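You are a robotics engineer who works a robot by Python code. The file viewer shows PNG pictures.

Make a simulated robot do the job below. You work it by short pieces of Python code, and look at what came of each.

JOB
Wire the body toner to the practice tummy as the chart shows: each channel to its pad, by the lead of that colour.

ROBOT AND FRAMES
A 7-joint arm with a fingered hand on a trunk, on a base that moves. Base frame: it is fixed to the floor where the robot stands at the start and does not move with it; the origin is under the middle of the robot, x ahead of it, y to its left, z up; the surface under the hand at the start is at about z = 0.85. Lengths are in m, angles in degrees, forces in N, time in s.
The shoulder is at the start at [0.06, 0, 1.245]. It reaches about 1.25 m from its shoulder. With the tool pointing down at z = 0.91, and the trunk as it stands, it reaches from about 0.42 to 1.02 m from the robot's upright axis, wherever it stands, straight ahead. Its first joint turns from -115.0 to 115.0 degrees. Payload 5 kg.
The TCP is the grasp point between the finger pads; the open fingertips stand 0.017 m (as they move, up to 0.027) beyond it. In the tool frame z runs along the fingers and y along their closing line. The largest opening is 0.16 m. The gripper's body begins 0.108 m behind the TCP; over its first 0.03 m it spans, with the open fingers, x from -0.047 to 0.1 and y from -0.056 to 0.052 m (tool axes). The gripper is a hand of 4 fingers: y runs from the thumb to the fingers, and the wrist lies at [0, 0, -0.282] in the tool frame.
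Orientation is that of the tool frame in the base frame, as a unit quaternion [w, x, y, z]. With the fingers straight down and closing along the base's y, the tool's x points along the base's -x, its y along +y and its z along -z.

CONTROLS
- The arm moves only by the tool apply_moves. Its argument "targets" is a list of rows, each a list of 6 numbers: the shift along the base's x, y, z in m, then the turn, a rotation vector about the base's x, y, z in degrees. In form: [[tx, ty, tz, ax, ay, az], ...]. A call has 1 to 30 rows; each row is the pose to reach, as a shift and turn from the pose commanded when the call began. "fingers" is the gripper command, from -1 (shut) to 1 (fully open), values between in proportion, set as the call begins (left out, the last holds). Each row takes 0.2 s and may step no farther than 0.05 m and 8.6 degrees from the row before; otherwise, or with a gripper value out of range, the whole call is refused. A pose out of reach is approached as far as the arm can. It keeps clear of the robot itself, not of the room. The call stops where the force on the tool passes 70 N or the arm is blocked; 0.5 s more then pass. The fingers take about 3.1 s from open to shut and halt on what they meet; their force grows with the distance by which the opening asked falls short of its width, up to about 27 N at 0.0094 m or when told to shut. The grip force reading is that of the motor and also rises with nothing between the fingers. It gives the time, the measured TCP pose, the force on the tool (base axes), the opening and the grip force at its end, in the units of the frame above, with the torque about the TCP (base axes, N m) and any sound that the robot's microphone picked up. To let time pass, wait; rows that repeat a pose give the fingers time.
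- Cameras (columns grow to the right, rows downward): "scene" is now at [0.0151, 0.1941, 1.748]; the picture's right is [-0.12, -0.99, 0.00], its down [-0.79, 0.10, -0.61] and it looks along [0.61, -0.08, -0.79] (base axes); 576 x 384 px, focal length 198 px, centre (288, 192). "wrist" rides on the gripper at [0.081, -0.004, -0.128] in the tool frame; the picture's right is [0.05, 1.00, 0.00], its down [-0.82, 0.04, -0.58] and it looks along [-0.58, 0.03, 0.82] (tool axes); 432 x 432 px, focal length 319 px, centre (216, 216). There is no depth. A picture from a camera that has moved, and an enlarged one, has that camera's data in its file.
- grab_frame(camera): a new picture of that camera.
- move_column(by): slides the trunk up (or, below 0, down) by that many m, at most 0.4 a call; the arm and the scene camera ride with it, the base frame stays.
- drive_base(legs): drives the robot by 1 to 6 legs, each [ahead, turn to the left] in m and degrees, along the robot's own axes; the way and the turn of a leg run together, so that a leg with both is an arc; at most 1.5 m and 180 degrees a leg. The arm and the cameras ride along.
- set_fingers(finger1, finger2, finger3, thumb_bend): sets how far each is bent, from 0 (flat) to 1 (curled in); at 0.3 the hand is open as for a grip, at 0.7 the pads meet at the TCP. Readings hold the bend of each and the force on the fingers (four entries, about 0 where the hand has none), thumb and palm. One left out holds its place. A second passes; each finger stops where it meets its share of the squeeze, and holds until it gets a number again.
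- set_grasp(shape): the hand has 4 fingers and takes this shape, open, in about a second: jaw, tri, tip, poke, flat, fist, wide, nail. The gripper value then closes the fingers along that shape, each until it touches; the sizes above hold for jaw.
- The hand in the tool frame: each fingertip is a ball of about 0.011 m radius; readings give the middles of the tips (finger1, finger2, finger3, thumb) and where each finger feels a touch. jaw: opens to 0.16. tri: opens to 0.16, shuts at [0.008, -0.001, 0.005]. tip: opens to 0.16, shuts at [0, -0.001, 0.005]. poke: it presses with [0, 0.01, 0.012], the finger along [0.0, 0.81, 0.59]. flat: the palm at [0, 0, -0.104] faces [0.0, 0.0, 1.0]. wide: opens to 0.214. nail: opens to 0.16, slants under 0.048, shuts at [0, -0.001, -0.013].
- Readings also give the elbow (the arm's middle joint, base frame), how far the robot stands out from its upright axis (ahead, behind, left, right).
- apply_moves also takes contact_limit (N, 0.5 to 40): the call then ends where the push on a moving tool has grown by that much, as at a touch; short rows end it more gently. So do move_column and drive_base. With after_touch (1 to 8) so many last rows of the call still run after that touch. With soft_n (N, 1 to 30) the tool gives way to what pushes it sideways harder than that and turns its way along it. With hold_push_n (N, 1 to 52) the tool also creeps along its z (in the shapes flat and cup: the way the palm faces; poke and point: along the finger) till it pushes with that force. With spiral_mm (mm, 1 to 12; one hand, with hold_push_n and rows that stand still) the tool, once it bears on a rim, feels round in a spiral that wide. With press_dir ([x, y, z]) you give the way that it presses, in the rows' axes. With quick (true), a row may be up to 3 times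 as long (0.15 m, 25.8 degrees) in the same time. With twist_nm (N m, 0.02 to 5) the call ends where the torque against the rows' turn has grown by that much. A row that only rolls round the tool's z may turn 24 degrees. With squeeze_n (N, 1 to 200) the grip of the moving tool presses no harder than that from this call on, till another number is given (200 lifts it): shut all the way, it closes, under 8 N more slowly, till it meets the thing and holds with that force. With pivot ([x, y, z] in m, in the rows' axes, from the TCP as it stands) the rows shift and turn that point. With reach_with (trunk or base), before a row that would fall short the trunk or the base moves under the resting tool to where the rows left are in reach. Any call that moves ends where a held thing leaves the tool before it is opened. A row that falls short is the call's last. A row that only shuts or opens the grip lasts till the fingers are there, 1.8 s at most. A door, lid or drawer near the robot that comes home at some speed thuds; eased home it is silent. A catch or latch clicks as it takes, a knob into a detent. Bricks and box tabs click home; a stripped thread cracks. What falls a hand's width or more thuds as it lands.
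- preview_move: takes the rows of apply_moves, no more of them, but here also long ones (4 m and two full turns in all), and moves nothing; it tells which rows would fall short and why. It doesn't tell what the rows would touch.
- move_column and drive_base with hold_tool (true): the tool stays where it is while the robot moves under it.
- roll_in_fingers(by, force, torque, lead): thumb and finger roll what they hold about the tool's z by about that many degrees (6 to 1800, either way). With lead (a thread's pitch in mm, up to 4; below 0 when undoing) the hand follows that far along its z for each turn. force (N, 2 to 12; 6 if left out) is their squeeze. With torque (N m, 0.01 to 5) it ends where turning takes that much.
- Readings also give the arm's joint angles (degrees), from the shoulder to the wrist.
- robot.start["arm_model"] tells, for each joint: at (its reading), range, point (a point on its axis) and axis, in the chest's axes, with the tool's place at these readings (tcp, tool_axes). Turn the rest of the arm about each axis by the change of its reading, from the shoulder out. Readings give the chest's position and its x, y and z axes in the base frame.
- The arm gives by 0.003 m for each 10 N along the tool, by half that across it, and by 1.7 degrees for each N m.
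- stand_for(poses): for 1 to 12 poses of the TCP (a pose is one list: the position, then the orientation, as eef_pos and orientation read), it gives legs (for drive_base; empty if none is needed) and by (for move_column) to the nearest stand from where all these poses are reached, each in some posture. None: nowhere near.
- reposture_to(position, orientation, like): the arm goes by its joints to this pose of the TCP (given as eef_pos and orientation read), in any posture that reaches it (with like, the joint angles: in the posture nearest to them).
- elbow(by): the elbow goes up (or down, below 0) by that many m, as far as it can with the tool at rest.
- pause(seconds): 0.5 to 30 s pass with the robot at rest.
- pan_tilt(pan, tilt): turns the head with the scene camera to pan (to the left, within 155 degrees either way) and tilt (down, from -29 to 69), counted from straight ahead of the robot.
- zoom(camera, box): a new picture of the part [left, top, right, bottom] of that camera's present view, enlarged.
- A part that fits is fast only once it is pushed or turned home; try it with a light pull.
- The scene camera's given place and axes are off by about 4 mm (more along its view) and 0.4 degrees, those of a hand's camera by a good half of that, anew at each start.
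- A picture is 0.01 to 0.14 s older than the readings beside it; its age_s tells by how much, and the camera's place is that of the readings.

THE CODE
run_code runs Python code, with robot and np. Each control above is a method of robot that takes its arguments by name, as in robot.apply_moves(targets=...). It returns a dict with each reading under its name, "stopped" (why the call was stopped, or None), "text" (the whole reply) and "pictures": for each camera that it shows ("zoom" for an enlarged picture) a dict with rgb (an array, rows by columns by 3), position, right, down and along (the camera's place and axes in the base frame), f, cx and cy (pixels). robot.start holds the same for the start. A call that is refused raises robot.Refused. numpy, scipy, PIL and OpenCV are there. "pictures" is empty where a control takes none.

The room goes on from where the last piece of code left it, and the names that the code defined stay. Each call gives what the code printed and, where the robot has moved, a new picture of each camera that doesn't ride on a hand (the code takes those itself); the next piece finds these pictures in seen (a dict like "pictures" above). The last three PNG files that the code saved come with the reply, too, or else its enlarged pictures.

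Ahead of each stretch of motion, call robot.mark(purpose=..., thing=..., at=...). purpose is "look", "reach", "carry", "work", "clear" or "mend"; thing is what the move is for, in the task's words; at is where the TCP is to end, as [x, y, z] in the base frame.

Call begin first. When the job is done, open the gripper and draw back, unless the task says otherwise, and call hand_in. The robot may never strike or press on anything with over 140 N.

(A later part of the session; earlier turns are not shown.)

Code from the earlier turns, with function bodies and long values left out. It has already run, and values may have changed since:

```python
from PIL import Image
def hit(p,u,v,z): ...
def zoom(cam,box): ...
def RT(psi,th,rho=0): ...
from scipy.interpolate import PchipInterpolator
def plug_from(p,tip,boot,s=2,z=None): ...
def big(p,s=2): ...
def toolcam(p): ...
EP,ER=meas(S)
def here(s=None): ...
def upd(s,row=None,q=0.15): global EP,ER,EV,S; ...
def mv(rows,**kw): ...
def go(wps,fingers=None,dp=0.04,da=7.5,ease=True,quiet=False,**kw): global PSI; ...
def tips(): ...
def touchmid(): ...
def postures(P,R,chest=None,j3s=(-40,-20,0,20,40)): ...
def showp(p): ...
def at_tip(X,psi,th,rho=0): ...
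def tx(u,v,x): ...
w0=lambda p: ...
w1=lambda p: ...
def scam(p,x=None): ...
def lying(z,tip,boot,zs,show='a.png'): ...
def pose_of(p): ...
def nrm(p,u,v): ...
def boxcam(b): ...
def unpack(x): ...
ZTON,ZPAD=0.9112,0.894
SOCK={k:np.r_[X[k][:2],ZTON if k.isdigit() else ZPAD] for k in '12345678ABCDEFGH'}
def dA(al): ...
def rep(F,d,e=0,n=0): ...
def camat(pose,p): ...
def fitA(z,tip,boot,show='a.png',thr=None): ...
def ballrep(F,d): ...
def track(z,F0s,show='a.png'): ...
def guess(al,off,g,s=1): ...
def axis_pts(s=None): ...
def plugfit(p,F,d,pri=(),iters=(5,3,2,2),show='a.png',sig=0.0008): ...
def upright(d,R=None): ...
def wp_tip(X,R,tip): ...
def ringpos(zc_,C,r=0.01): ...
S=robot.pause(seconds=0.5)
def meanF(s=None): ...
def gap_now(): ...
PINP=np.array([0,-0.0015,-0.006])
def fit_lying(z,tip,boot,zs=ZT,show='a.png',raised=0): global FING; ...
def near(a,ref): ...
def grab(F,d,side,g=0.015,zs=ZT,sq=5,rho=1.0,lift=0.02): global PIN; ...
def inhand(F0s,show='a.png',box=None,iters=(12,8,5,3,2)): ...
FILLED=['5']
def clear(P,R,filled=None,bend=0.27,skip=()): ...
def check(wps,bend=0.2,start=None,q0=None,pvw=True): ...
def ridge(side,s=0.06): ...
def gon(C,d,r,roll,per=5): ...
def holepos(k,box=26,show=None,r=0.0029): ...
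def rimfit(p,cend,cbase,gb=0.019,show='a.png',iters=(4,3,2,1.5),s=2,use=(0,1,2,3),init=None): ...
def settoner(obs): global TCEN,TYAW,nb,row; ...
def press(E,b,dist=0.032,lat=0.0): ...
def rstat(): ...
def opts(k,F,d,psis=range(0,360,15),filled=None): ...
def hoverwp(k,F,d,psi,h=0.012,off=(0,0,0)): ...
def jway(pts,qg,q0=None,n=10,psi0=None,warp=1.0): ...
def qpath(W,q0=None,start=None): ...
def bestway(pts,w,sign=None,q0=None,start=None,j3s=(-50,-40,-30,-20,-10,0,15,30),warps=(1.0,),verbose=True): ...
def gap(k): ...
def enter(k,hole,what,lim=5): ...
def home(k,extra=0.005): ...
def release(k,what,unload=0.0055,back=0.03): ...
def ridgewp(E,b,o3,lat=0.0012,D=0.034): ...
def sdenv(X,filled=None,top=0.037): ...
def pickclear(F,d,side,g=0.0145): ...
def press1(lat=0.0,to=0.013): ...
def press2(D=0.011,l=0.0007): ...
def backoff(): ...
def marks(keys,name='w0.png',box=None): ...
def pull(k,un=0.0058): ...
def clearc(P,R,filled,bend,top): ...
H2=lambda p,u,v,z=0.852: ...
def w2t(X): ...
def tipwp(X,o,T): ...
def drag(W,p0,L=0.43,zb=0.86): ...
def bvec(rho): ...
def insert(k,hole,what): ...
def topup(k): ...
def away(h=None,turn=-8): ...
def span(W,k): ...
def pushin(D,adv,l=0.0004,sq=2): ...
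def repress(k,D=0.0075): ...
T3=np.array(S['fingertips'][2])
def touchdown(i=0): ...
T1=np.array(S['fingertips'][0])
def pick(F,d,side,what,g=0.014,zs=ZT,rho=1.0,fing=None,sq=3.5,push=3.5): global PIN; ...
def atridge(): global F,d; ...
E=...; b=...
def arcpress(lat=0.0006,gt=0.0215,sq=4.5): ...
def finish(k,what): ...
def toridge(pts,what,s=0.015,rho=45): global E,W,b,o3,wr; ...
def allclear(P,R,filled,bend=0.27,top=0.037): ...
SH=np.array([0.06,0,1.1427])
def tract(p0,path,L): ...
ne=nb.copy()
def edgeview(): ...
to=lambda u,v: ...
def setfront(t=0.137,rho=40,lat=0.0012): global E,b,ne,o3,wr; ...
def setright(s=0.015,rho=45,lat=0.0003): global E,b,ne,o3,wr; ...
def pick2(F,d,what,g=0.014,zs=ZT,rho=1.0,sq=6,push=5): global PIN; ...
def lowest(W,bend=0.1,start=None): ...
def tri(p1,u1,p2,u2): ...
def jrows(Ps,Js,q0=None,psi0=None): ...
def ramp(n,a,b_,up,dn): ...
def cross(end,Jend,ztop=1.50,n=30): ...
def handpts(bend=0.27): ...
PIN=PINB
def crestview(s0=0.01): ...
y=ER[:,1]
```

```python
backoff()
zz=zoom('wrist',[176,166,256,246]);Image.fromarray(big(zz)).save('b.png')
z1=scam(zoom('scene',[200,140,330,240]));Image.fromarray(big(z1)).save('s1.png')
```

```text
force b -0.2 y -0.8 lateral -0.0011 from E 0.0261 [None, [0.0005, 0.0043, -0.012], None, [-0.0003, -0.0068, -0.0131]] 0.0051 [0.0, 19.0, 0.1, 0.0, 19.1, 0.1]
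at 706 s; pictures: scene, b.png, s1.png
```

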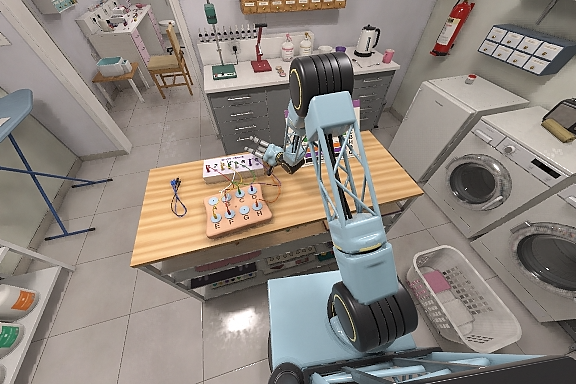

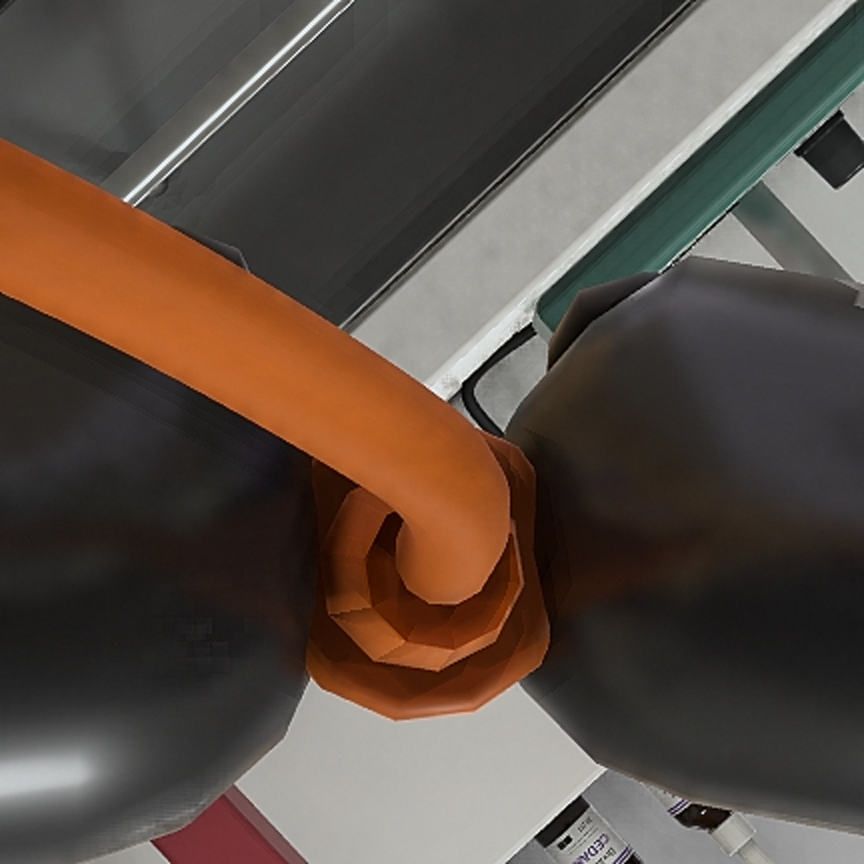

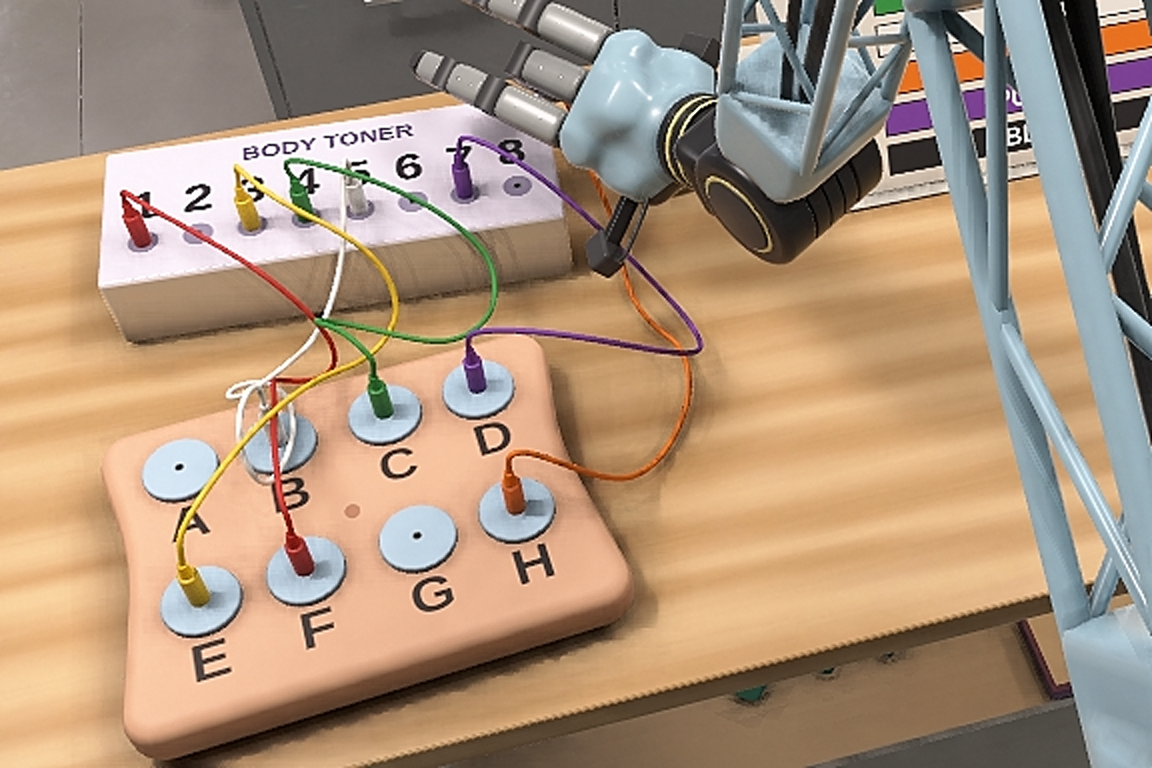

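```python
F,d=rimfit(toolcam(zz),(441,570),(423,568),gb=0.023,iters=(3,2,1.5,1.5))
opts('6',F,d,psis=range(240,320,10))
w=hoverwp('6',F,d,275,0.014)
W1=[[0.835,0.203,0.975,185,-55,43],[0.765,0.12,1.005,185,-53,32],[0.705,-0.02,1.01,186,-50,18],[0.695,-0.065,1.06,188,-46,8],[0.715,0.02,1.16,192,-40,-2]]
print(np.round(qpath(W1)[0][::2]).astype(int));print(span(W1,'H')[::4])
if check(W1,bend=0.25):
    robot.mark(purpose='carry',thing='orange lead, out from under the purple loop',at=[float(v) for v in W1[-1][:3]])
    go(W1,dp=0.032);print(S['finger forces'])
z1=scam(zoom('scene',[200,110,370,240]));Image.fromarray(big(z1)).save('s1.png')
```

```text
score 52 radii [0.0027 0.004  0.006  0.006 ]
face [-0.0127 -0.0029  0.004 ] alpha 55.1 skew -2.9 tip [-0.0206 -0.0036  0.0154] err 0.00 n 0 axis z at x=0: -0.0142
   ball line: 21.8 mm behind the face, off axis -0.4 mm
   world dir [ 0.998   0.0456 -0.0436]
6 240:10(f3/plug4) 250:15(th/plug7) 260:18(th/plug7) 270:19(th/toner) 280:16(f3/tummy) 290:15(f3/tummy) 300:15(f2/plug7) 310:12(f2/plug7)
[[ -10   47   -2  112  -29  -48  -26]
 [ -11   38   -4  120  -30  -45  -29]
 [ -10   31   -7  127  -35  -43  -32]
 [  -7   28  -11  132  -41  -42  -36]
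 [  -3   25  -15  134  -49  -41  -39]
 [  -1   18  -17  132  -64  -30  -35]
 [  -3   10  -13  128  -95  -16   -8]
 [ -18    8  -20  123 -135  -13   36]]
[0.326 0.311 0.294 0.284 0.282 0.287 0.301 0.32  0.345 0.374 0.394 0.397 0.391 0.383]
clear min (0.0341, 'th/chart') at row 3 of 14 end (0.1429, 'f3/chart') | q end [ -18    8  -20  123 -135  -13   36] max dq 23.0 ik err 0.0001 elbow [0.17 0.02 1.63]
[  0.715   0.02    1.16  192.    -40.     -2.   ] 14 rows: every row is in reach
t=710.4 pinch [0.7147 0.0209 1.1597] ang [192.1 -39.9  -2. ] F [-0.3, 0.4, -0.6] open 0.0045 grip 19.9 q [ -19    8  -21  123 -135  -14   35] stopped: None
   > touch: [-, [0.0004, 0.0051, -0.0123], -, [0.0002, -0.0074, -0.0129]]
[0.0, 18.8, 0.1, 0.1, 18.7, 0.1]
at 710 s; pictures: scene, a.png, s1.png
```

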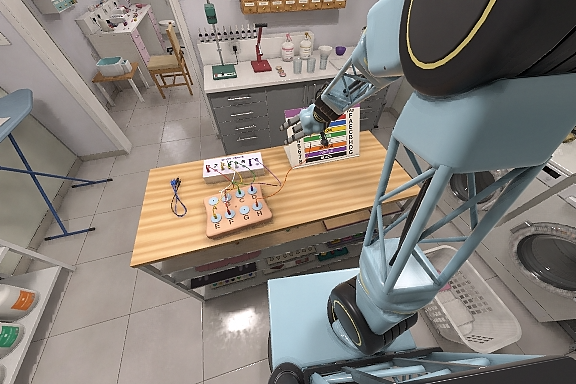

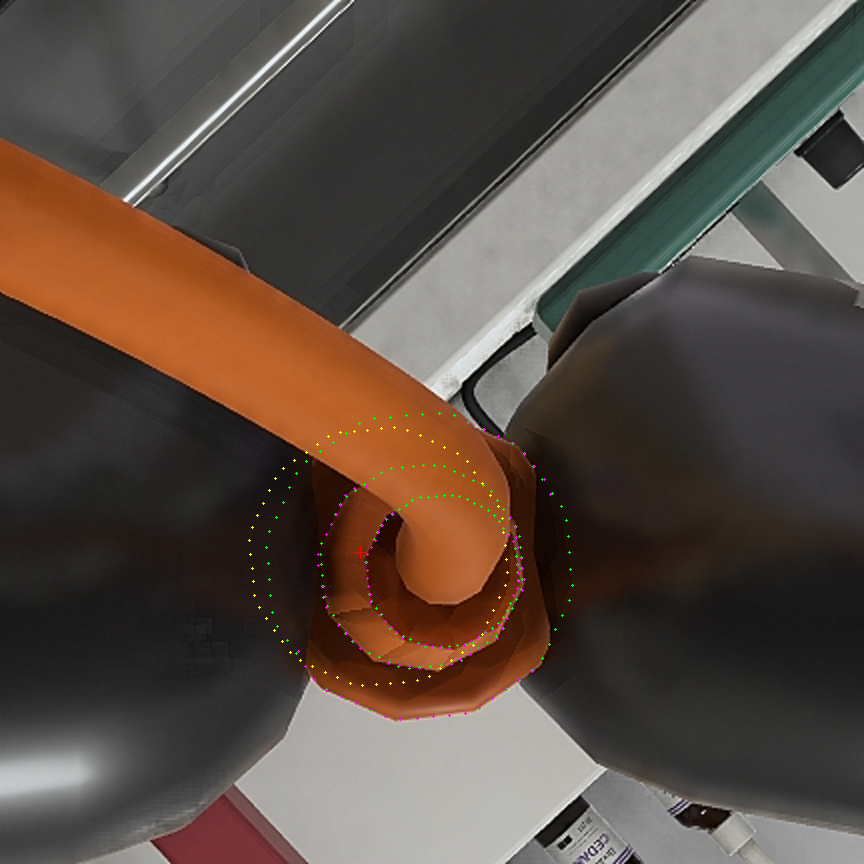

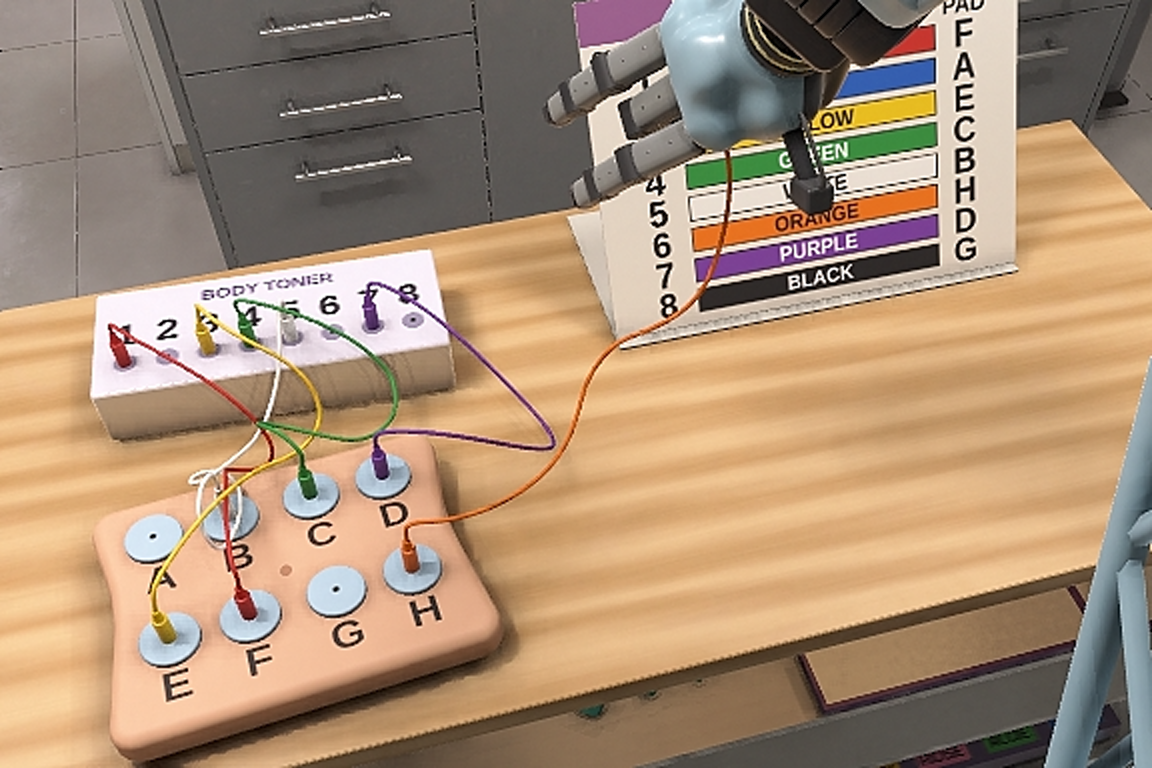

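```python
W=bestway([[0.74,0.14,1.21],[0.775,0.28,1.18],[w[0]+0.006,w[1]-0.003,1.05]],w,sign=1,warps=(0.8,1.0,1.2),j3s=(-20,0,15))
print(np.round(W,3));print(check(W,bend=0.25));lowest(W,0.25);print(np.round(qpath(W)[0][::2]).astype(int));print(span(W,'H')[::4])
```

```text
cost 866 aim [ -43   60  -20   61  -13   79 -151] warp 1.2 ends [ -61   75  -67   61 -150  -83    5] rows 20 max dq 23 psi 275
cost 876 aim [ -43   60  -20   61  -13   79 -151] warp 1.0 ends [ -61   75  -68   61 -149  -83    5] rows 20 max dq 22 psi 275
cost 894 aim [ -34   58    0   61  -29   82 -143] warp 1.2 ends [ -61   77  -71   61 -146  -84    3] rows 20 max dq 21 psi 275
[[  0.724   0.066   1.189 197.379 -45.26   -7.77 ]
 [  0.734   0.112   1.207 201.904 -48.472 -16.497]
 [  0.745   0.16    1.209 206.395 -47.781 -27.143]
 [  0.758   0.216   1.202 212.953 -42.227 -38.747]
 [  0.77    0.264   1.188 223.608 -29.586 -49.099]
 [  0.78    0.292   1.166 240.813  -7.363 -54.16 ]
 [  0.789   0.313   1.119 260.542  18.829 -49.542]
 [  0.794   0.325   1.062 270.34   34.338 -36.156]
 [  0.794   0.328   1.012 272.601  38.647 -17.975]
 [  0.789   0.329   0.961 275.     34.869   2.873]]
clear min (0.0261, 'th/plug7') at row 20 of 20 end (0.0261, 'th/plug7') | q end [ -61   75  -67   61 -150  -83    5] max dq 23.0 ik err 0.0002 elbow [0.33 0.4  1.26]
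[  0.789   0.329   0.961 275.     34.869   2.873] 20 rows: every row is in reach
True
f1(0.69,0.14,1.130) f2(0.72,0.07,1.169)
f1(0.70,0.19,1.136) f2(0.72,0.15,1.187)
f1(0.71,0.24,1.118) f2(0.73,0.21,1.179)
f1(0.72,0.27,1.096) f2(0.74,0.26,1.161)
f1(0.73,0.29,1.075) f2(0.75,0.30,1.139)
f3(0.75,0.34,1.047) f2(0.76,0.31,1.108)
f3(0.74,0.34,1.000) f2(0.76,0.32,1.063)
f3(0.73,0.34,0.964) f2(0.76,0.33,1.023)
f3(0.71,0.34,0.943) f2(0.76,0.33,0.993)
f3(0.69,0.34,0.930) f2(0.77,0.33,0.965)
f3(0.69,0.34,0.926) th(0.81,0.33,0.948)
[[ -19    8  -21  123 -135  -14   35]
 [ -19    5  -13  124 -130   -4   24]
 [ -58   10  -46  123 -132    2   20]
 [ -79   24  -66  119 -126    0   14]
 [ -87   44  -79  112 -126  -11   17]
 [ -88   60  -86  105 -132  -25   22]
 [ -85   69  -86   96 -139  -38   24]
 [ -80   74  -84   87 -145  -51   24]
 [ -74   75  -79   78 -149  -63   19]
 [ -68   75  -73   69 -150  -73   12]
 [ -61   75  -67   61 -150  -83    5]]
[0.379 0.376 0.374 0.366 0.359 0.352 0.347 0.341 0.328 0.311 0.296 0.281 0.269]
at 710 s; pictures: scene
```

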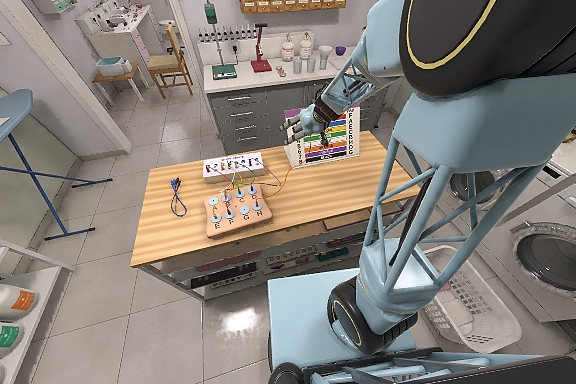

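```python
h=here();q=np.array(S['joint angles'],float);res_=[]
pts=np.array([h[:3],[0.735,0.13,1.215],[0.77,0.27,1.20],[w[0]+0.005,w[1]-0.004,1.07],w[:3]]);t_=np.r_[0,np.cumsum(np.linalg.norm(np.diff(pts,axis=0),axis=1))];fP=PchipInterpolator(t_/t_[-1],pts)
qg=[x for x in postures(np.array(w[:3])-RT(*w[3:])@PIN,RT(*w[3:]),j3s=(0,)) if x[5]>0][0];print(np.round(qg))
for j6m in (25,35,45):
  for s1 in (0.2,0.3):
    n=14;s=np.arange(1,n+1)/n
    fJ=PchipInterpolator([0,s1,0.6,0.88,1],[q[[2,4,5,6]],[-18,-128,j6m,15],[-8,-75,j6m+22,-70],[qg[2],qg[4]-2,qg[5]-3,qg[6]+5],qg[[2,4,5,6]]])
    P_,Q_=jrows(fP(s),fJ(s));Wx=[list(x) for x in P_[:-1]]+[list(w[:3])+[near(w[3],P_[-1][3])]+list(w[4:])]
    Q,er=qpath(Wx);c=np.abs(np.diff(Q,axis=0)).sum(0)@[2,2,2,2,1,1,0.7];print(j6m,s1,'cost %.0f'%c,len(Q),np.round(Q[-1]).astype(int),'j3 min %.0f'%Q[:,2].min(),'max dq %.0f'%np.abs(np.diff(Q,axis=0)).max());res_.append((c+1000*(Q[-1][5]<0),Wx,Q))
res_.sort(key=lambda x:x[0]);W=res_[0][1];print(np.round(W,2));print(np.round(res_[0][2][::2]).astype(int));lowest(W,0.25)
```

```text
[ -34.   58.    0.   61.  -29.   82. -143.]
25 0.2 cost 765 23 [ -33   58    2   61  -30   83 -142] j3 min -24 max dq 14
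25 0.3 cost 772 24 [ -33   58    0   61  -29   82 -142] j3 min -26 max dq 14
35 0.2 cost 777 26 [ -32   58    3   61  -32   83 -141] j3 min -25 max dq 12
35 0.3 cost 761 26 [ -32   58    4   61  -32   83 -141] j3 min -22 max dq 12
45 0.2 cost 784 29 [ -31   58    6   61  -33   84 -140] j3 min -25 max dq 11
45 0.3 cost 765 29 [ -30   58    7   61  -35   84 -140] j3 min -21 max dq 11
[[  0.72   0.05   1.18 191.55 -47.81 -10.15]
 [  0.73   0.09   1.2  191.27 -54.49 -19.  ]
 [  0.73   0.12   1.21 191.05 -59.3  -28.64]
 [  0.74   0.15   1.21 191.34 -61.97 -38.62]
 [  0.75   0.2    1.21 192.98 -61.51 -49.24]
 [  0.76   0.23   1.21 200.23 -51.68 -61.06]
 [  0.77   0.27   1.2  223.48 -23.31 -68.29]
 [  0.78   0.29   1.19 252.69  11.28 -64.56]
 [  0.78   0.3    1.15 266.77  29.89 -53.65]
 [  0.79   0.32   1.11 270.34  36.3  -37.15]
 [  0.79   0.32   1.07 271.14  35.58 -19.77]
 [  0.79   0.33   1.04 272.79  33.32  -7.05]
 [  0.79   0.33   1.   274.32  33.85  -0.99]
 [  0.79   0.33   0.96 275.    34.87   2.87]]
[[ -19    8  -21  123 -135  -14   35]
 [ -28    5  -21  127 -135    4   34]
 [ -36    6  -21  129 -132   20   27]
 [ -42   11  -20  128 -129   33   17]
 [ -48   17  -20  124 -121   41    1]
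 [ -53   22  -21  117 -104   44  -23]
 [ -54   25  -20  111  -91   47  -42]
 [ -53   28  -19  105  -79   50  -59]
 [ -50   33  -15   96  -66   56  -79]
 [ -46   38  -10   87  -55   63  -98]
 [ -41   43   -5   78  -45   69 -114]
 [ -35   47    0   71  -37   76 -128]
 [ -32   54    4   63  -33   82 -139]]
f1(0.69,0.13,1.122) f2(0.72,0.06,1.163)
f1(0.71,0.16,1.130) f2(0.72,0.12,1.182)
f1(0.72,0.19,1.124) cam(0.59,0.09,1.184)
f1(0.74,0.23,1.109) f2(0.70,0.23,1.173)
f1(0.75,0.25,1.097) f2(0.71,0.26,1.159)
f1(0.75,0.26,1.091) f2(0.72,0.29,1.151)
f1(0.74,0.26,1.088) f2(0.72,0.30,1.146)
f3(0.76,0.32,1.071) f2(0.72,0.32,1.134)
f3(0.75,0.33,1.040) f2(0.76,0.31,1.106)
f3(0.73,0.33,1.017) f2(0.76,0.32,1.078)
f3(0.71,0.34,1.002) f2(0.76,0.33,1.054)
f3(0.70,0.34,0.985) f2(0.78,0.32,1.023)
f3(0.69,0.34,0.926) th(0.81,0.33,0.948)
f3(0.69,0.34,0.926) th(0.81,0.33,0.948)
at 710 s; pictures: none, as the robot has not moved
```

```python
print(span(W,'H').max())
if check(W,bend=0.25):
    robot.mark(purpose='carry',thing='orange lead plug to channel 6',at=[float(v) for v in w[:3]])
    go(W);print(S['finger forces'],S.get('touch'),S['opening'])
zz=zoom('wrist',[176,166,256,246])
F1,d1=rimfit(toolcam(zz),None,None,gb=0.022,iters=(6,4,3,2,1.5),init=(F,d))
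p=marks(['4','5','6','7','8'])
z1=scam(zoom('scene',[200,140,330,240]));Image.fromarray(big(z1)).save('s1.png')
```

```text
0.379
clear min (0.0261, 'th/plug7') at row 25 of 25 end (0.0261, 'th/plug7') | q end [ -32   58    4   61  -32   83 -141] max dq 12.0 ik err 0.0001 elbow [0.44 0.24 1.37]
[  0.789   0.329   0.961 275.     34.869   2.873] 25 rows: every row is in reach
t=716.3 pinch [0.7886 0.3292 0.9627] ang [274.8  34.6   2.8] F [-0.6, 0.1, -0.4] open 0.0045 grip 20.3 q [ -30   58    8   61  -35   84 -140] stopped: None
   > touch: [-, [-0.0005, 0.0038, -0.0121], -, [0.0006, -0.0068, -0.013]]
[0.0, 18.7, 0.0, 0.0, 18.7, 0.0] [None, [-0.0005, 0.0038, -0.0121], None, [0.0006, -0.0068, -0.013]] 0.0045
score 54 radii [0.0027 0.0039 0.006  0.006 ]
face [-0.0122 -0.0029  0.0033] alpha 54.6 skew -2.8 tip [-0.0203 -0.0036  0.0147] err 0.00 n 0 axis z at x=0: -0.0138
   ball line: 21.0 mm behind the face, off axis -0.2 mm
   world dir [-0.0007  0.014  -0.9999]
at 716 s; pictures: scene, a.png, w0.png, s1.png
```

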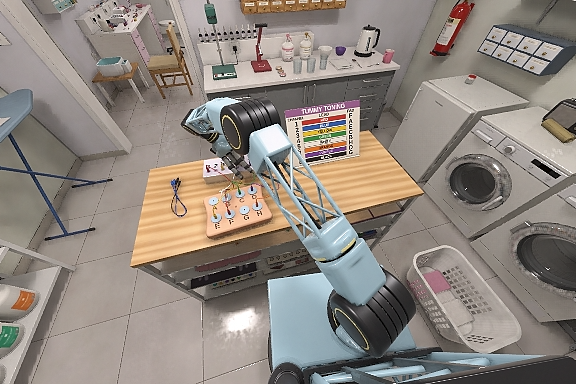

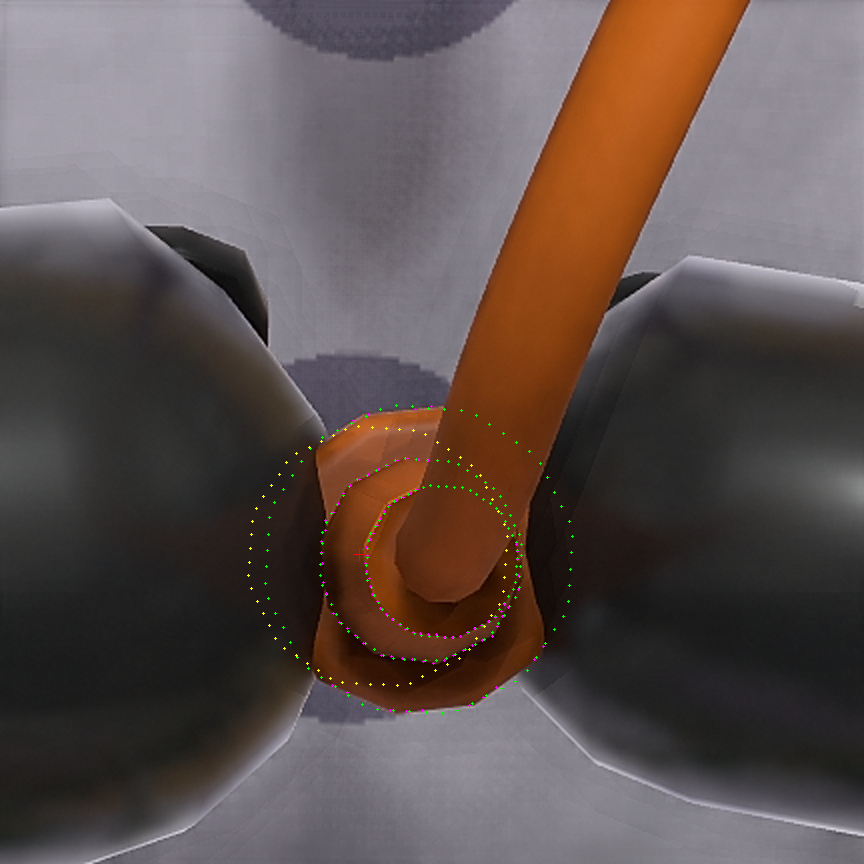

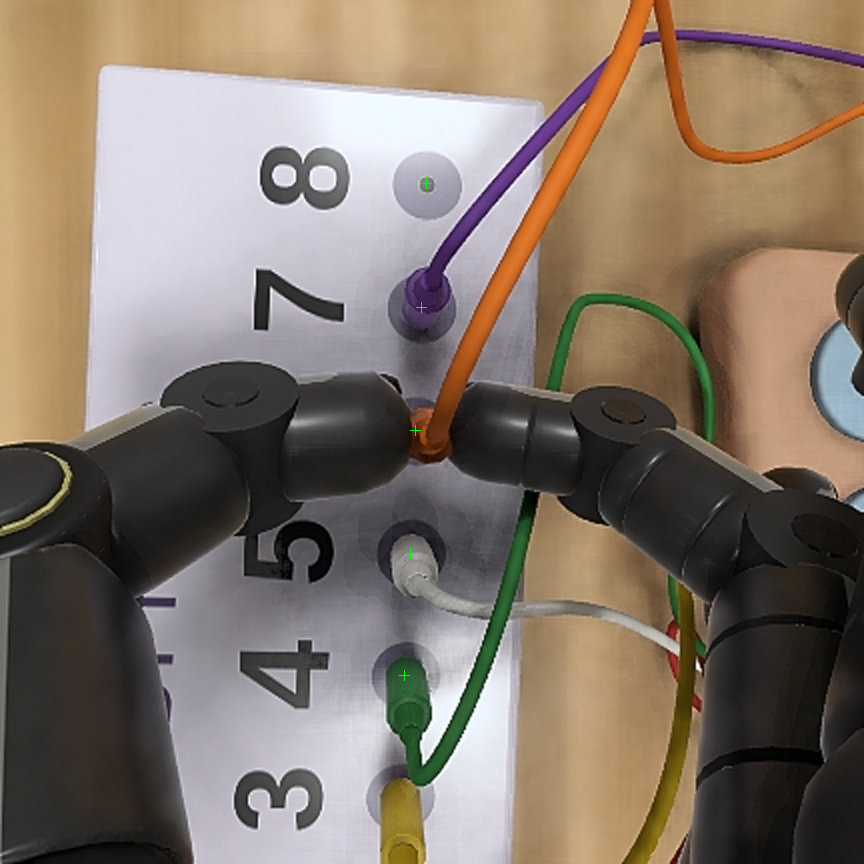

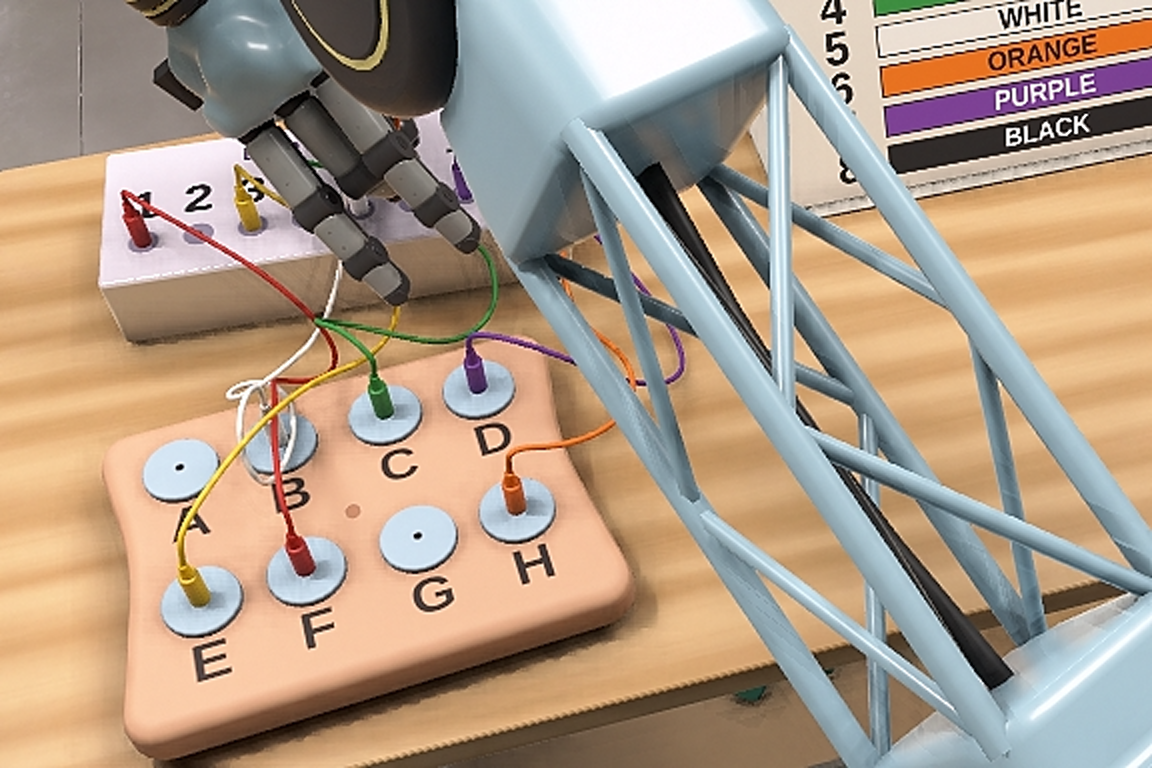

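```python
F,d=F1,d1
offs=[hit(p,u/2,v/2,ZTON)-SOCK[k] for k,u,v in (('8',427,185.5),('7',421.5,309),('5',411,553))];print(np.round(np.array(offs)*1000,1))
off=np.mean(offs,0);off[2]=0
if insert('6',SOCK['6']+off,'orange lead plug into channel 6'): finish('6','orange lead plug in channel 6')
p=marks(['7','6','8'])
ZA=scam(zoom('scene',[160,172,196,196]));ZB=scam(zoom('scene',[161,194,197,220]));ZC=scam(zoom('scene',[146,172,216,222]));Image.fromarray(big(ZC)).save('s2.png')
```

```text
[[-0.1  0.4  0. ]
 [-0.1  0.4  0. ]
 [-0.2 -0.2  0. ]]
tip off [-0.1  0.3  3.5]
stopped face above 6.3 mm side [-0.   0.7] F [-0.8, -0.8, -0.8] [0.0, 19.7, 0.0, 0.0, 19.3, 0.0] [None, [-0.0001, 0.0043, -0.012], None, [-0.001, -0.007, -0.013]] False
stopped face above 0.7 F [-0.8, -0.7, 1.7] snap True
pressed [-1.14 -2.26 14.51] face above 0.2 False [0.0, 27.3, 0.1, 0.0, 25.5, 0.0] [None, [-0.0006, 0.005, -0.0108], None, [-0.002, -0.0072, -0.0105]] [0.27, 0.74, 0.27, 0.87]
pull from 1.2 N: stopped in row 3: the force on the tool changed by as much as was asked; the commanded pose now lies on the row's line, as far along as the tool got [-0.8, 0.4, -0.4] rose 2.3
pressed [ 0.95 -2.   15.79] face above 0.8 False
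open 0.0235 [0.4, 0.0, 0.4] [0.1, 0.0, 0.1, 0.1, 0.0, 0.0]
at 727 s; pictures: scene, w0.png, s2.png
```

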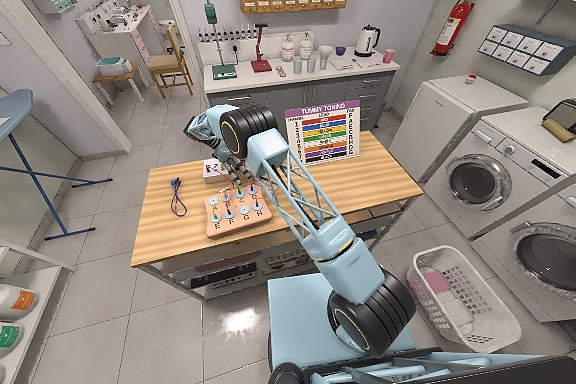

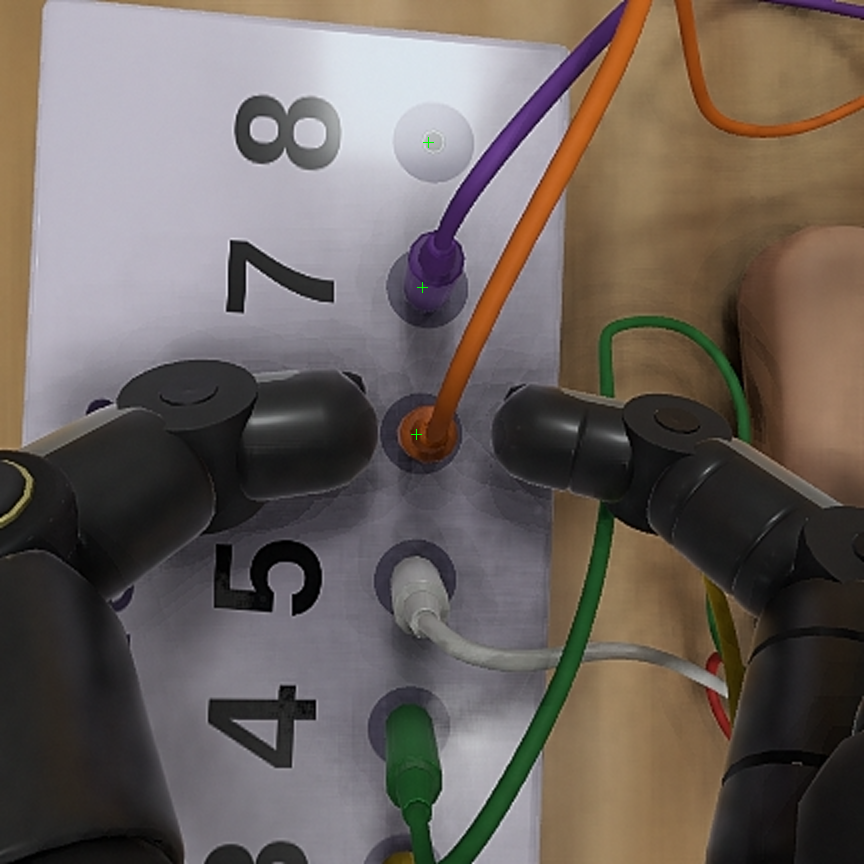

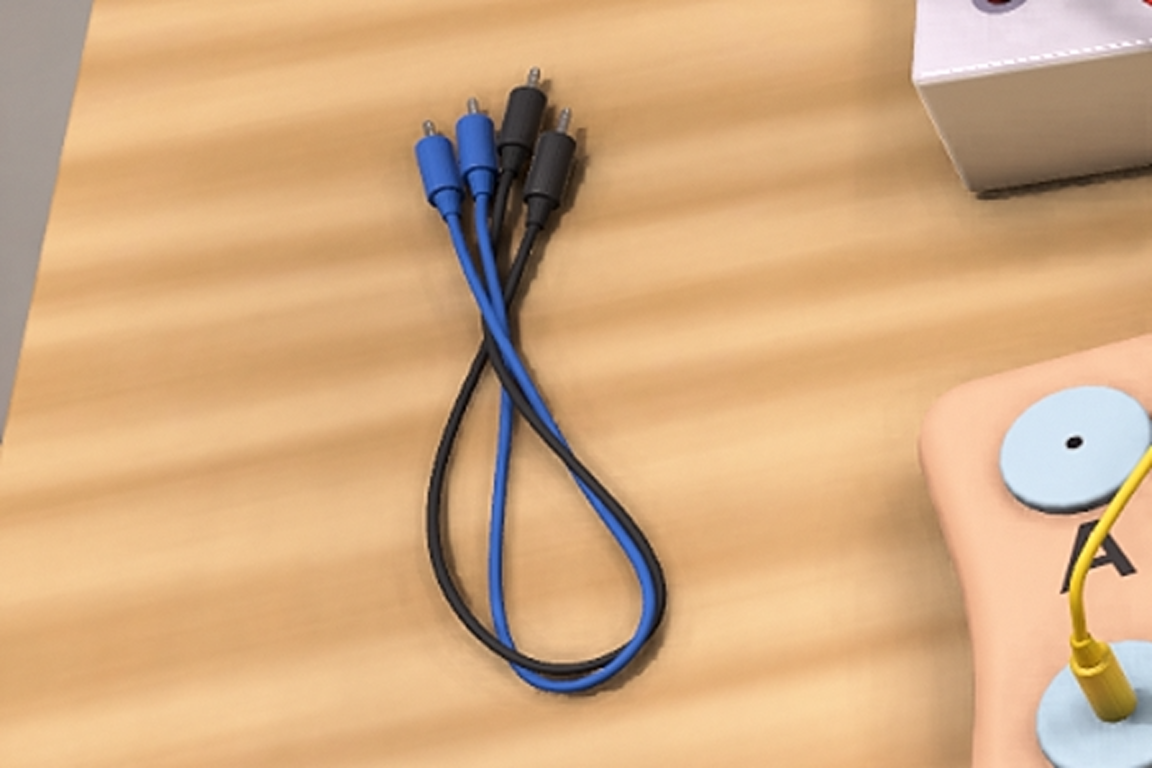

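```python
print(FILLED,np.round(here(),3),S['joint angles'],S['opening'],PIN)
ZC=scam(zoom('scene',[146,172,216,222]))
PL={'blueL':((428,121),(451,217)),'blueR':((473,98),(483,195)),'blackL':((535,68),(508,172)),'blackR':((567,108),(535,228))}
PP={k:plug_from(ZC,*v) for k,v in PL.items()}
for k,v in PP.items(): print(k,v[0].round(3),round(v[1]),round(v[2],3))
CB=np.array([H2(ZC,u,v,0.853) for u,v in [(451,217),(490,310),(540,410),(590,490),(635,555),(650,610),(625,665),(570,688),(520,668),(497,600),(498,500),(508,400),(498,290),(483,195)]])
CK=np.array([H2(ZC,u,v,0.853) for u,v in [(508,172),(493,260),(490,345),(535,425),(600,495),(650,555),(660,610),(625,655),(565,668),(500,648),(450,590),(433,510),(452,420),(490,340),(535,228)]])
for n,C in (('blue',CB),('black',CK)): print(n,C[:,:2].round(3).tolist(),np.linalg.norm(np.diff(C,axis=0),axis=1).sum().round(3))
zx=scam(zoom('scene',[168,184,188,204]));Image.fromarray(big(zx)).save('s1.png')
Image.fromarray(big(ZC)).save('s2.png')
```

```text
['5', 'B', 'F', '1', 'E', '3', '4', 'C', 'D', '7', 'H', '6'] [  0.787   0.329   0.933 274.8    35.622   3.052] [-30.4, 60.7, 7.1, 60.8, -35.2, 83.3, -138.7] 0.0235 [ 0.     -0.0022 -0.0136]
blueL [0.778 0.719 0.856] 21 0.05
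blueR [0.788 0.707 0.856] 16 0.049
blackL [0.799 0.692 0.856] 1 0.049
blackR [0.775 0.677 0.856] 0 0.055
blue [[0.748, 0.708], [0.704, 0.686], [0.659, 0.661], [0.625, 0.638], [0.597, 0.619], [0.576, 0.611], [0.556, 0.615], [0.55, 0.63], [0.559, 0.646], [0.586, 0.659], [0.624, 0.666], [0.665, 0.672], [0.713, 0.685], [0.757, 0.699]] 0.459
black [[0.766, 0.693], [0.726, 0.69], [0.689, 0.683], [0.653, 0.661], [0.622, 0.635], [0.597, 0.615], [0.575, 0.608], [0.56, 0.615], [0.557, 0.633], [0.567, 0.654], [0.591, 0.674], [0.623, 0.686], [0.659, 0.688], [0.691, 0.683], [0.739, 0.678]] 0.456
at 727 s; pictures: s1.png, s2.png
```

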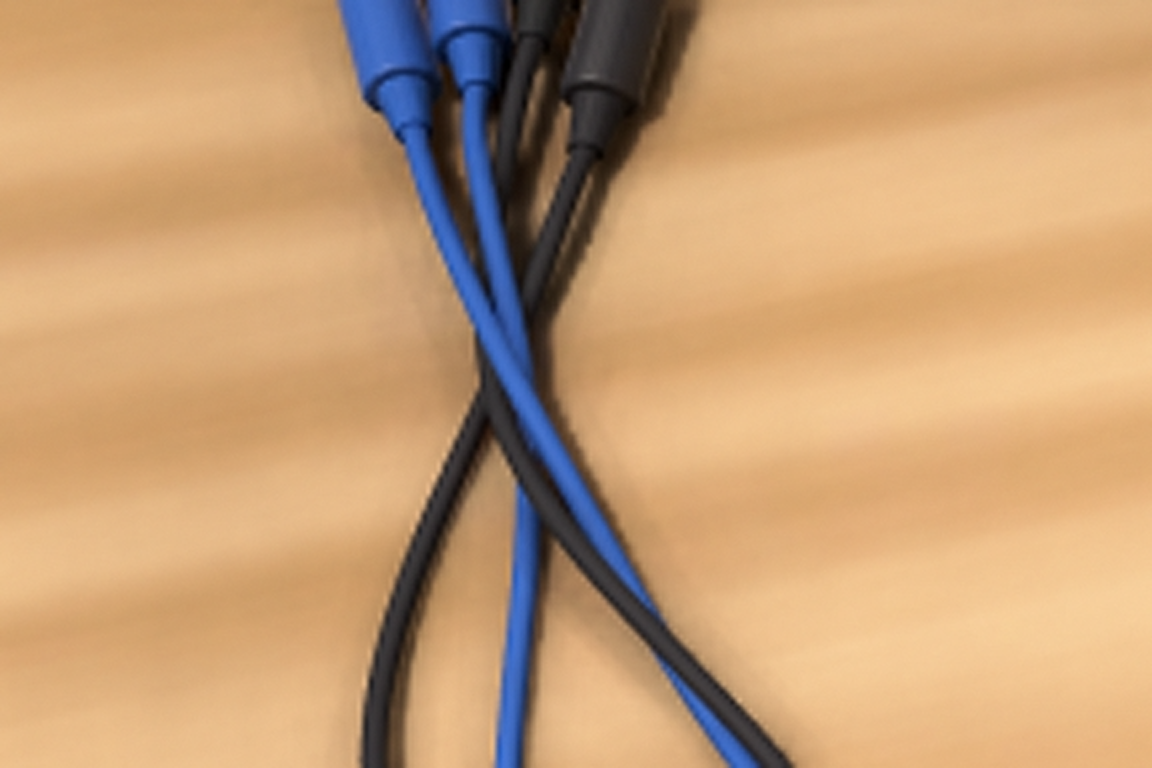

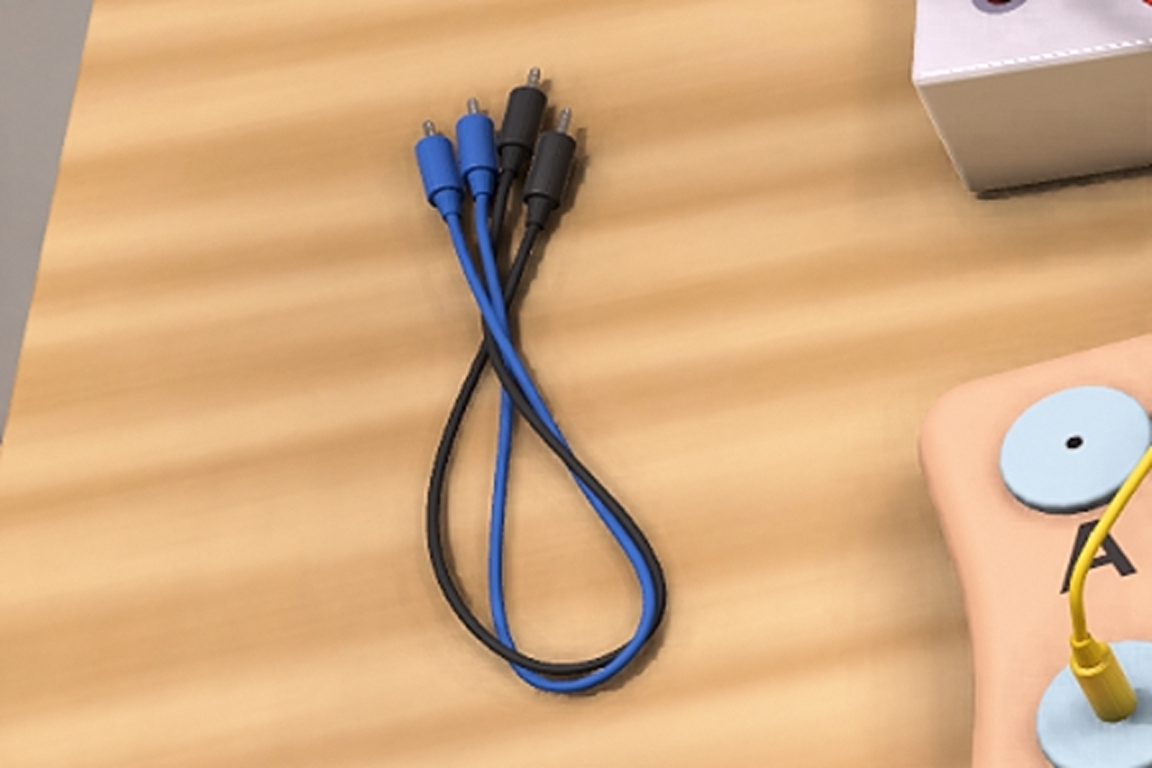

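```python
ZA=scam(zoom('scene',[160,172,196,196]))
for n,u,v,z_ in (('R tip',652,232,0.856),('R face',636,292,0.856),('R rear',600,418,0.856),('R boot end',585,475,0.856),('L rear',543,312,0.856),('L boot end',530,365,0.856),('L cord',515,440,0.855),('L cord',505,500,0.855),('blueR rear',472,366,0.856),('blueR boot end',478,408,0.856)): print(n,H2(ZA,u,v,z_).round(4))
PIN=PINP;T3n=np.array(S['fingertips'][2]);T1n=np.array(S['fingertips'][0]);print(T3n)
for X,o in (([0.757,0.689,0.869],[100,18,-8]),([0.745,0.645,0.8625],[100,18,-8]),([0.728,0.615,0.8625],[100,18,-8])):
    w=tipwp(X,o,T3n);R=RT(*o);P=np.array(w[:3])-R@PIN;print(np.round(w,3),allclear(P,R,FILLED,0.02,0.06),'f1',(P+R@T1n).round(3),'reach %.3f'%np.linalg.norm(P-R[:,2]*0.282-SH))
for ph_,G in ((-40,(0.745,0.635)),(-50,(0.735,0.615)),(-65,(0.715,0.595))):
    R=RT(ph_+180,0,1);P=np.r_[G,0.855]-R@PINP;print(ph_,allclear(P,R,FILLED,0.02,0.06),(P+R@T1).round(3),(P+R@T3).round(3),'reach %.3f'%np.linalg.norm(P-R[:,2]*0.282-SH))
Image.fromarray(big(ZA)).save('s1.png')
```

```text
R tip [0.7898 0.6769 0.856 ]
R face [0.7763 0.6768 0.856 ]
R rear [0.7487 0.677  0.856 ]
R boot end [0.7364 0.6769 0.856 ]
L rear [0.7737 0.6912 0.856 ]
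L boot end [0.762  0.6909 0.856 ]
L cord [0.7465 0.6904 0.855 ]
L cord [0.7335 0.6893 0.855 ]
blueR rear [0.763  0.7003 0.856 ]
blueR boot end [0.7535 0.6974 0.856 ]
[-0.0294  0.1236 -0.0143]
[  0.63    0.698   0.888 100.     18.     -8.   ] f3/table 8 f1 [0.75  0.745 0.888] reach 0.878
[  0.618   0.654   0.881 100.     18.     -8.   ] f3/table 1 f1 [0.738 0.701 0.881] reach 0.839
[  0.601   0.624   0.881 100.     18.     -8.   ] f3/table 1 f1 [0.721 0.671 0.881] reach 0.806
-40 f1/table 4 [0.803 0.751 0.866] [0.85  0.713 0.866] reach 0.931
-50 f1/table 4 [0.812 0.719 0.866] [0.852 0.673 0.866] reach 0.910
-65 f1/table 4, box/plug1 30 [0.816 0.676 0.866] [0.843 0.621 0.866] reach 0.882
at 727 s; pictures: s1.png
```

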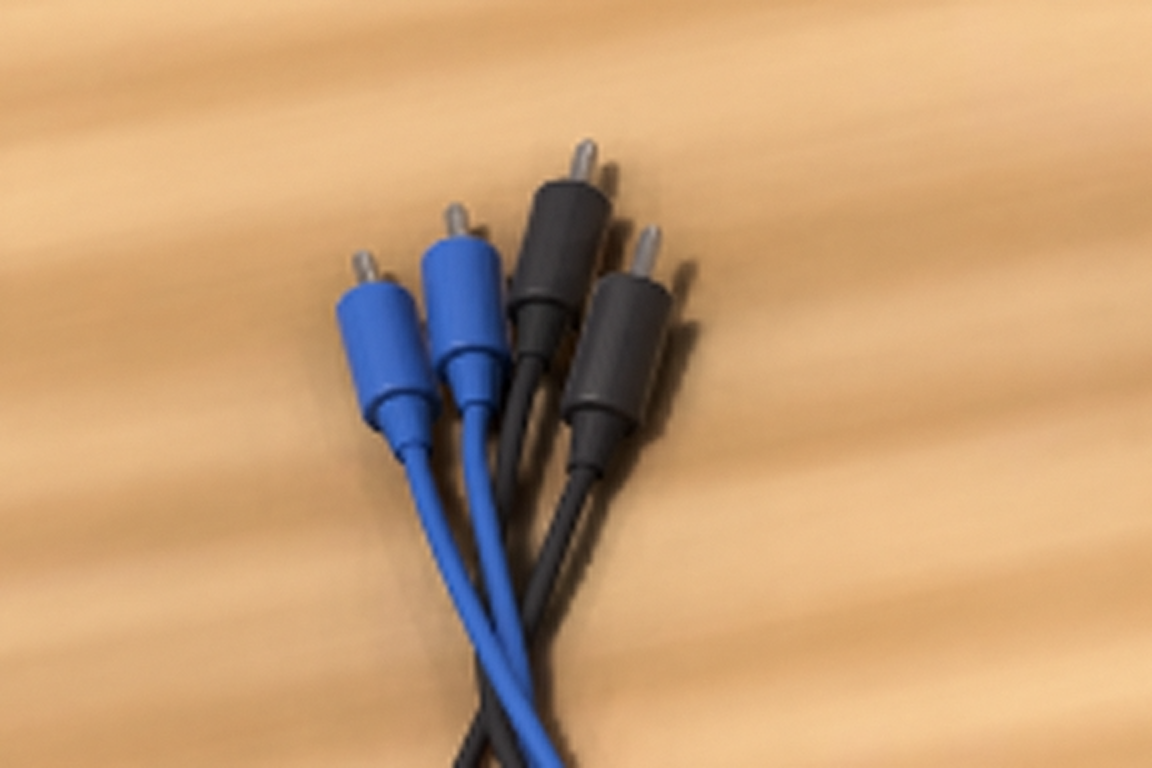

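```python
PIN=PINP;h=here();bk=-ER[:,2];o=[100,18,-8]
w=tipwp([0.756,0.688,0.884],o,T3n)
A_=[list(h[:3]+bk*0.024)+list(h[3:])];Q,er=qpath(A_);q1=Q[-1]
W=A_+bestway([h[:3]+bk*0.06+[0,0,0.03],[0.72,0.47,1.075],[0.64,0.665,1.01]],w,sign=1,q0=q1,start=A_[-1],warps=(0.85,1.0),j3s=(-30,-15,0))
print(np.round(W,3));print(np.round(qpath(W)[0][::3]).astype(int));lowest(W,0.02)
if check(W,bend=0.02):
    robot.mark(purpose='reach',thing='black lead plug (to part it from the bunch)',at=[float(v) for v in w[:3]])
    go(W);print(tips()[2])
p=marks([])
z1=scam(zoom('scene',[140,140,330,260]));Image.fromarray(big(z1)).save('s1.png')
```

```text
cost 328 aim [-59  64 -30  59  51  66  12] warp 1.0 ends [-46  60  -3  59  26  59  23] rows 25 max dq 7 psi 100
cost 335 aim [-59  64 -30  59  51  66  12] warp 0.85 ends [-47  60  -3  59  26  59  23] rows 25 max dq 7 psi 100
cost 335 aim [-52  61 -15  59  37  62  18] warp 1.0 ends [-46  60  -3  59  26  59  23] rows 25 max dq 7 psi 100
[[  0.786   0.339   0.946 274.8    35.622   3.052]
 [  0.786   0.356   0.999 257.609  27.729  -6.676]
 [  0.775   0.387   1.036 239.663  18.46  -11.119]
 [  0.745   0.431   1.065 222.443  10.436 -10.653]
 [  0.717   0.476   1.075 205.439   5.413  -7.052]
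 [  0.693   0.528   1.068 188.958   3.762  -2.42 ]
 [  0.671   0.585   1.054 172.755   5.02    1.685]
 [  0.651   0.634   1.033 155.891   8.573   3.945]
 [  0.639   0.667   1.008 137.675  13.383   3.173]
 [  0.632   0.686   0.964 118.935  17.179  -1.392]
 [  0.629   0.697   0.903 100.     18.     -8.   ]]
[[ -30   61    7   61  -35   83 -139]
 [ -31   56    7   59  -30   85 -127]
 [ -31   52    6   59  -23   83 -108]
 [ -34   48    5   61  -15   80  -88]
 [ -36   47    5   62   -7   78  -67]
 [ -40   49    3   60    1   74  -46]
 [ -43   51    2   59    8   70  -25]
 [ -45   54    0   59   15   66   -6]
 [ -46   57   -2   59   22   62   12]]
f3(0.66,0.37,0.944) th(0.81,0.35,0.954)
f3(0.67,0.40,0.962) f2(0.77,0.36,0.984)
f3(0.68,0.44,0.983) f2(0.77,0.38,1.011)
f3(0.69,0.49,1.011) f2(0.74,0.42,1.038)
f3(0.69,0.55,1.037) f2(0.73,0.45,1.060)
f3(0.69,0.60,1.054) f2(0.71,0.49,1.069)
f3(0.70,0.65,1.059) f2(0.69,0.54,1.065)
f3(0.71,0.69,1.056) th(0.68,0.55,1.055)
f3(0.72,0.72,1.044) th(0.65,0.60,1.037)
f3(0.74,0.74,1.025) th(0.64,0.63,1.019)
f3(0.75,0.74,0.999) th(0.63,0.66,0.997)
f3(0.76,0.72,0.956) f2(0.65,0.69,0.964)
f3(0.76,0.70,0.903) f2(0.65,0.70,0.921)
f3(0.76,0.69,0.873) f2(0.65,0.70,0.896)
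clear min (0.0161, 'th/plug5') at row 1 of 26 end (0.0235, 'f3/table') | q end [-46  60  -3  59  26  59  23] max dq 7.0 ik err 0.0000 elbow [0.38 0.33 1.35]
[  0.629   0.697   0.903 100.     18.     -8.   ] 26 rows: every row is in reach
t=733.5 pinch [0.6293 0.6978 0.9029] ang [99.9 17.9 -8.2] F [0.1, 0.6, 0.2] open 0.0227 grip 0.1 q [-46  61  -2  59  25  59  24] stopped: None
[0.7579 0.6886 0.8842]
at 733 s; pictures: scene, w0.png, s1.png
```

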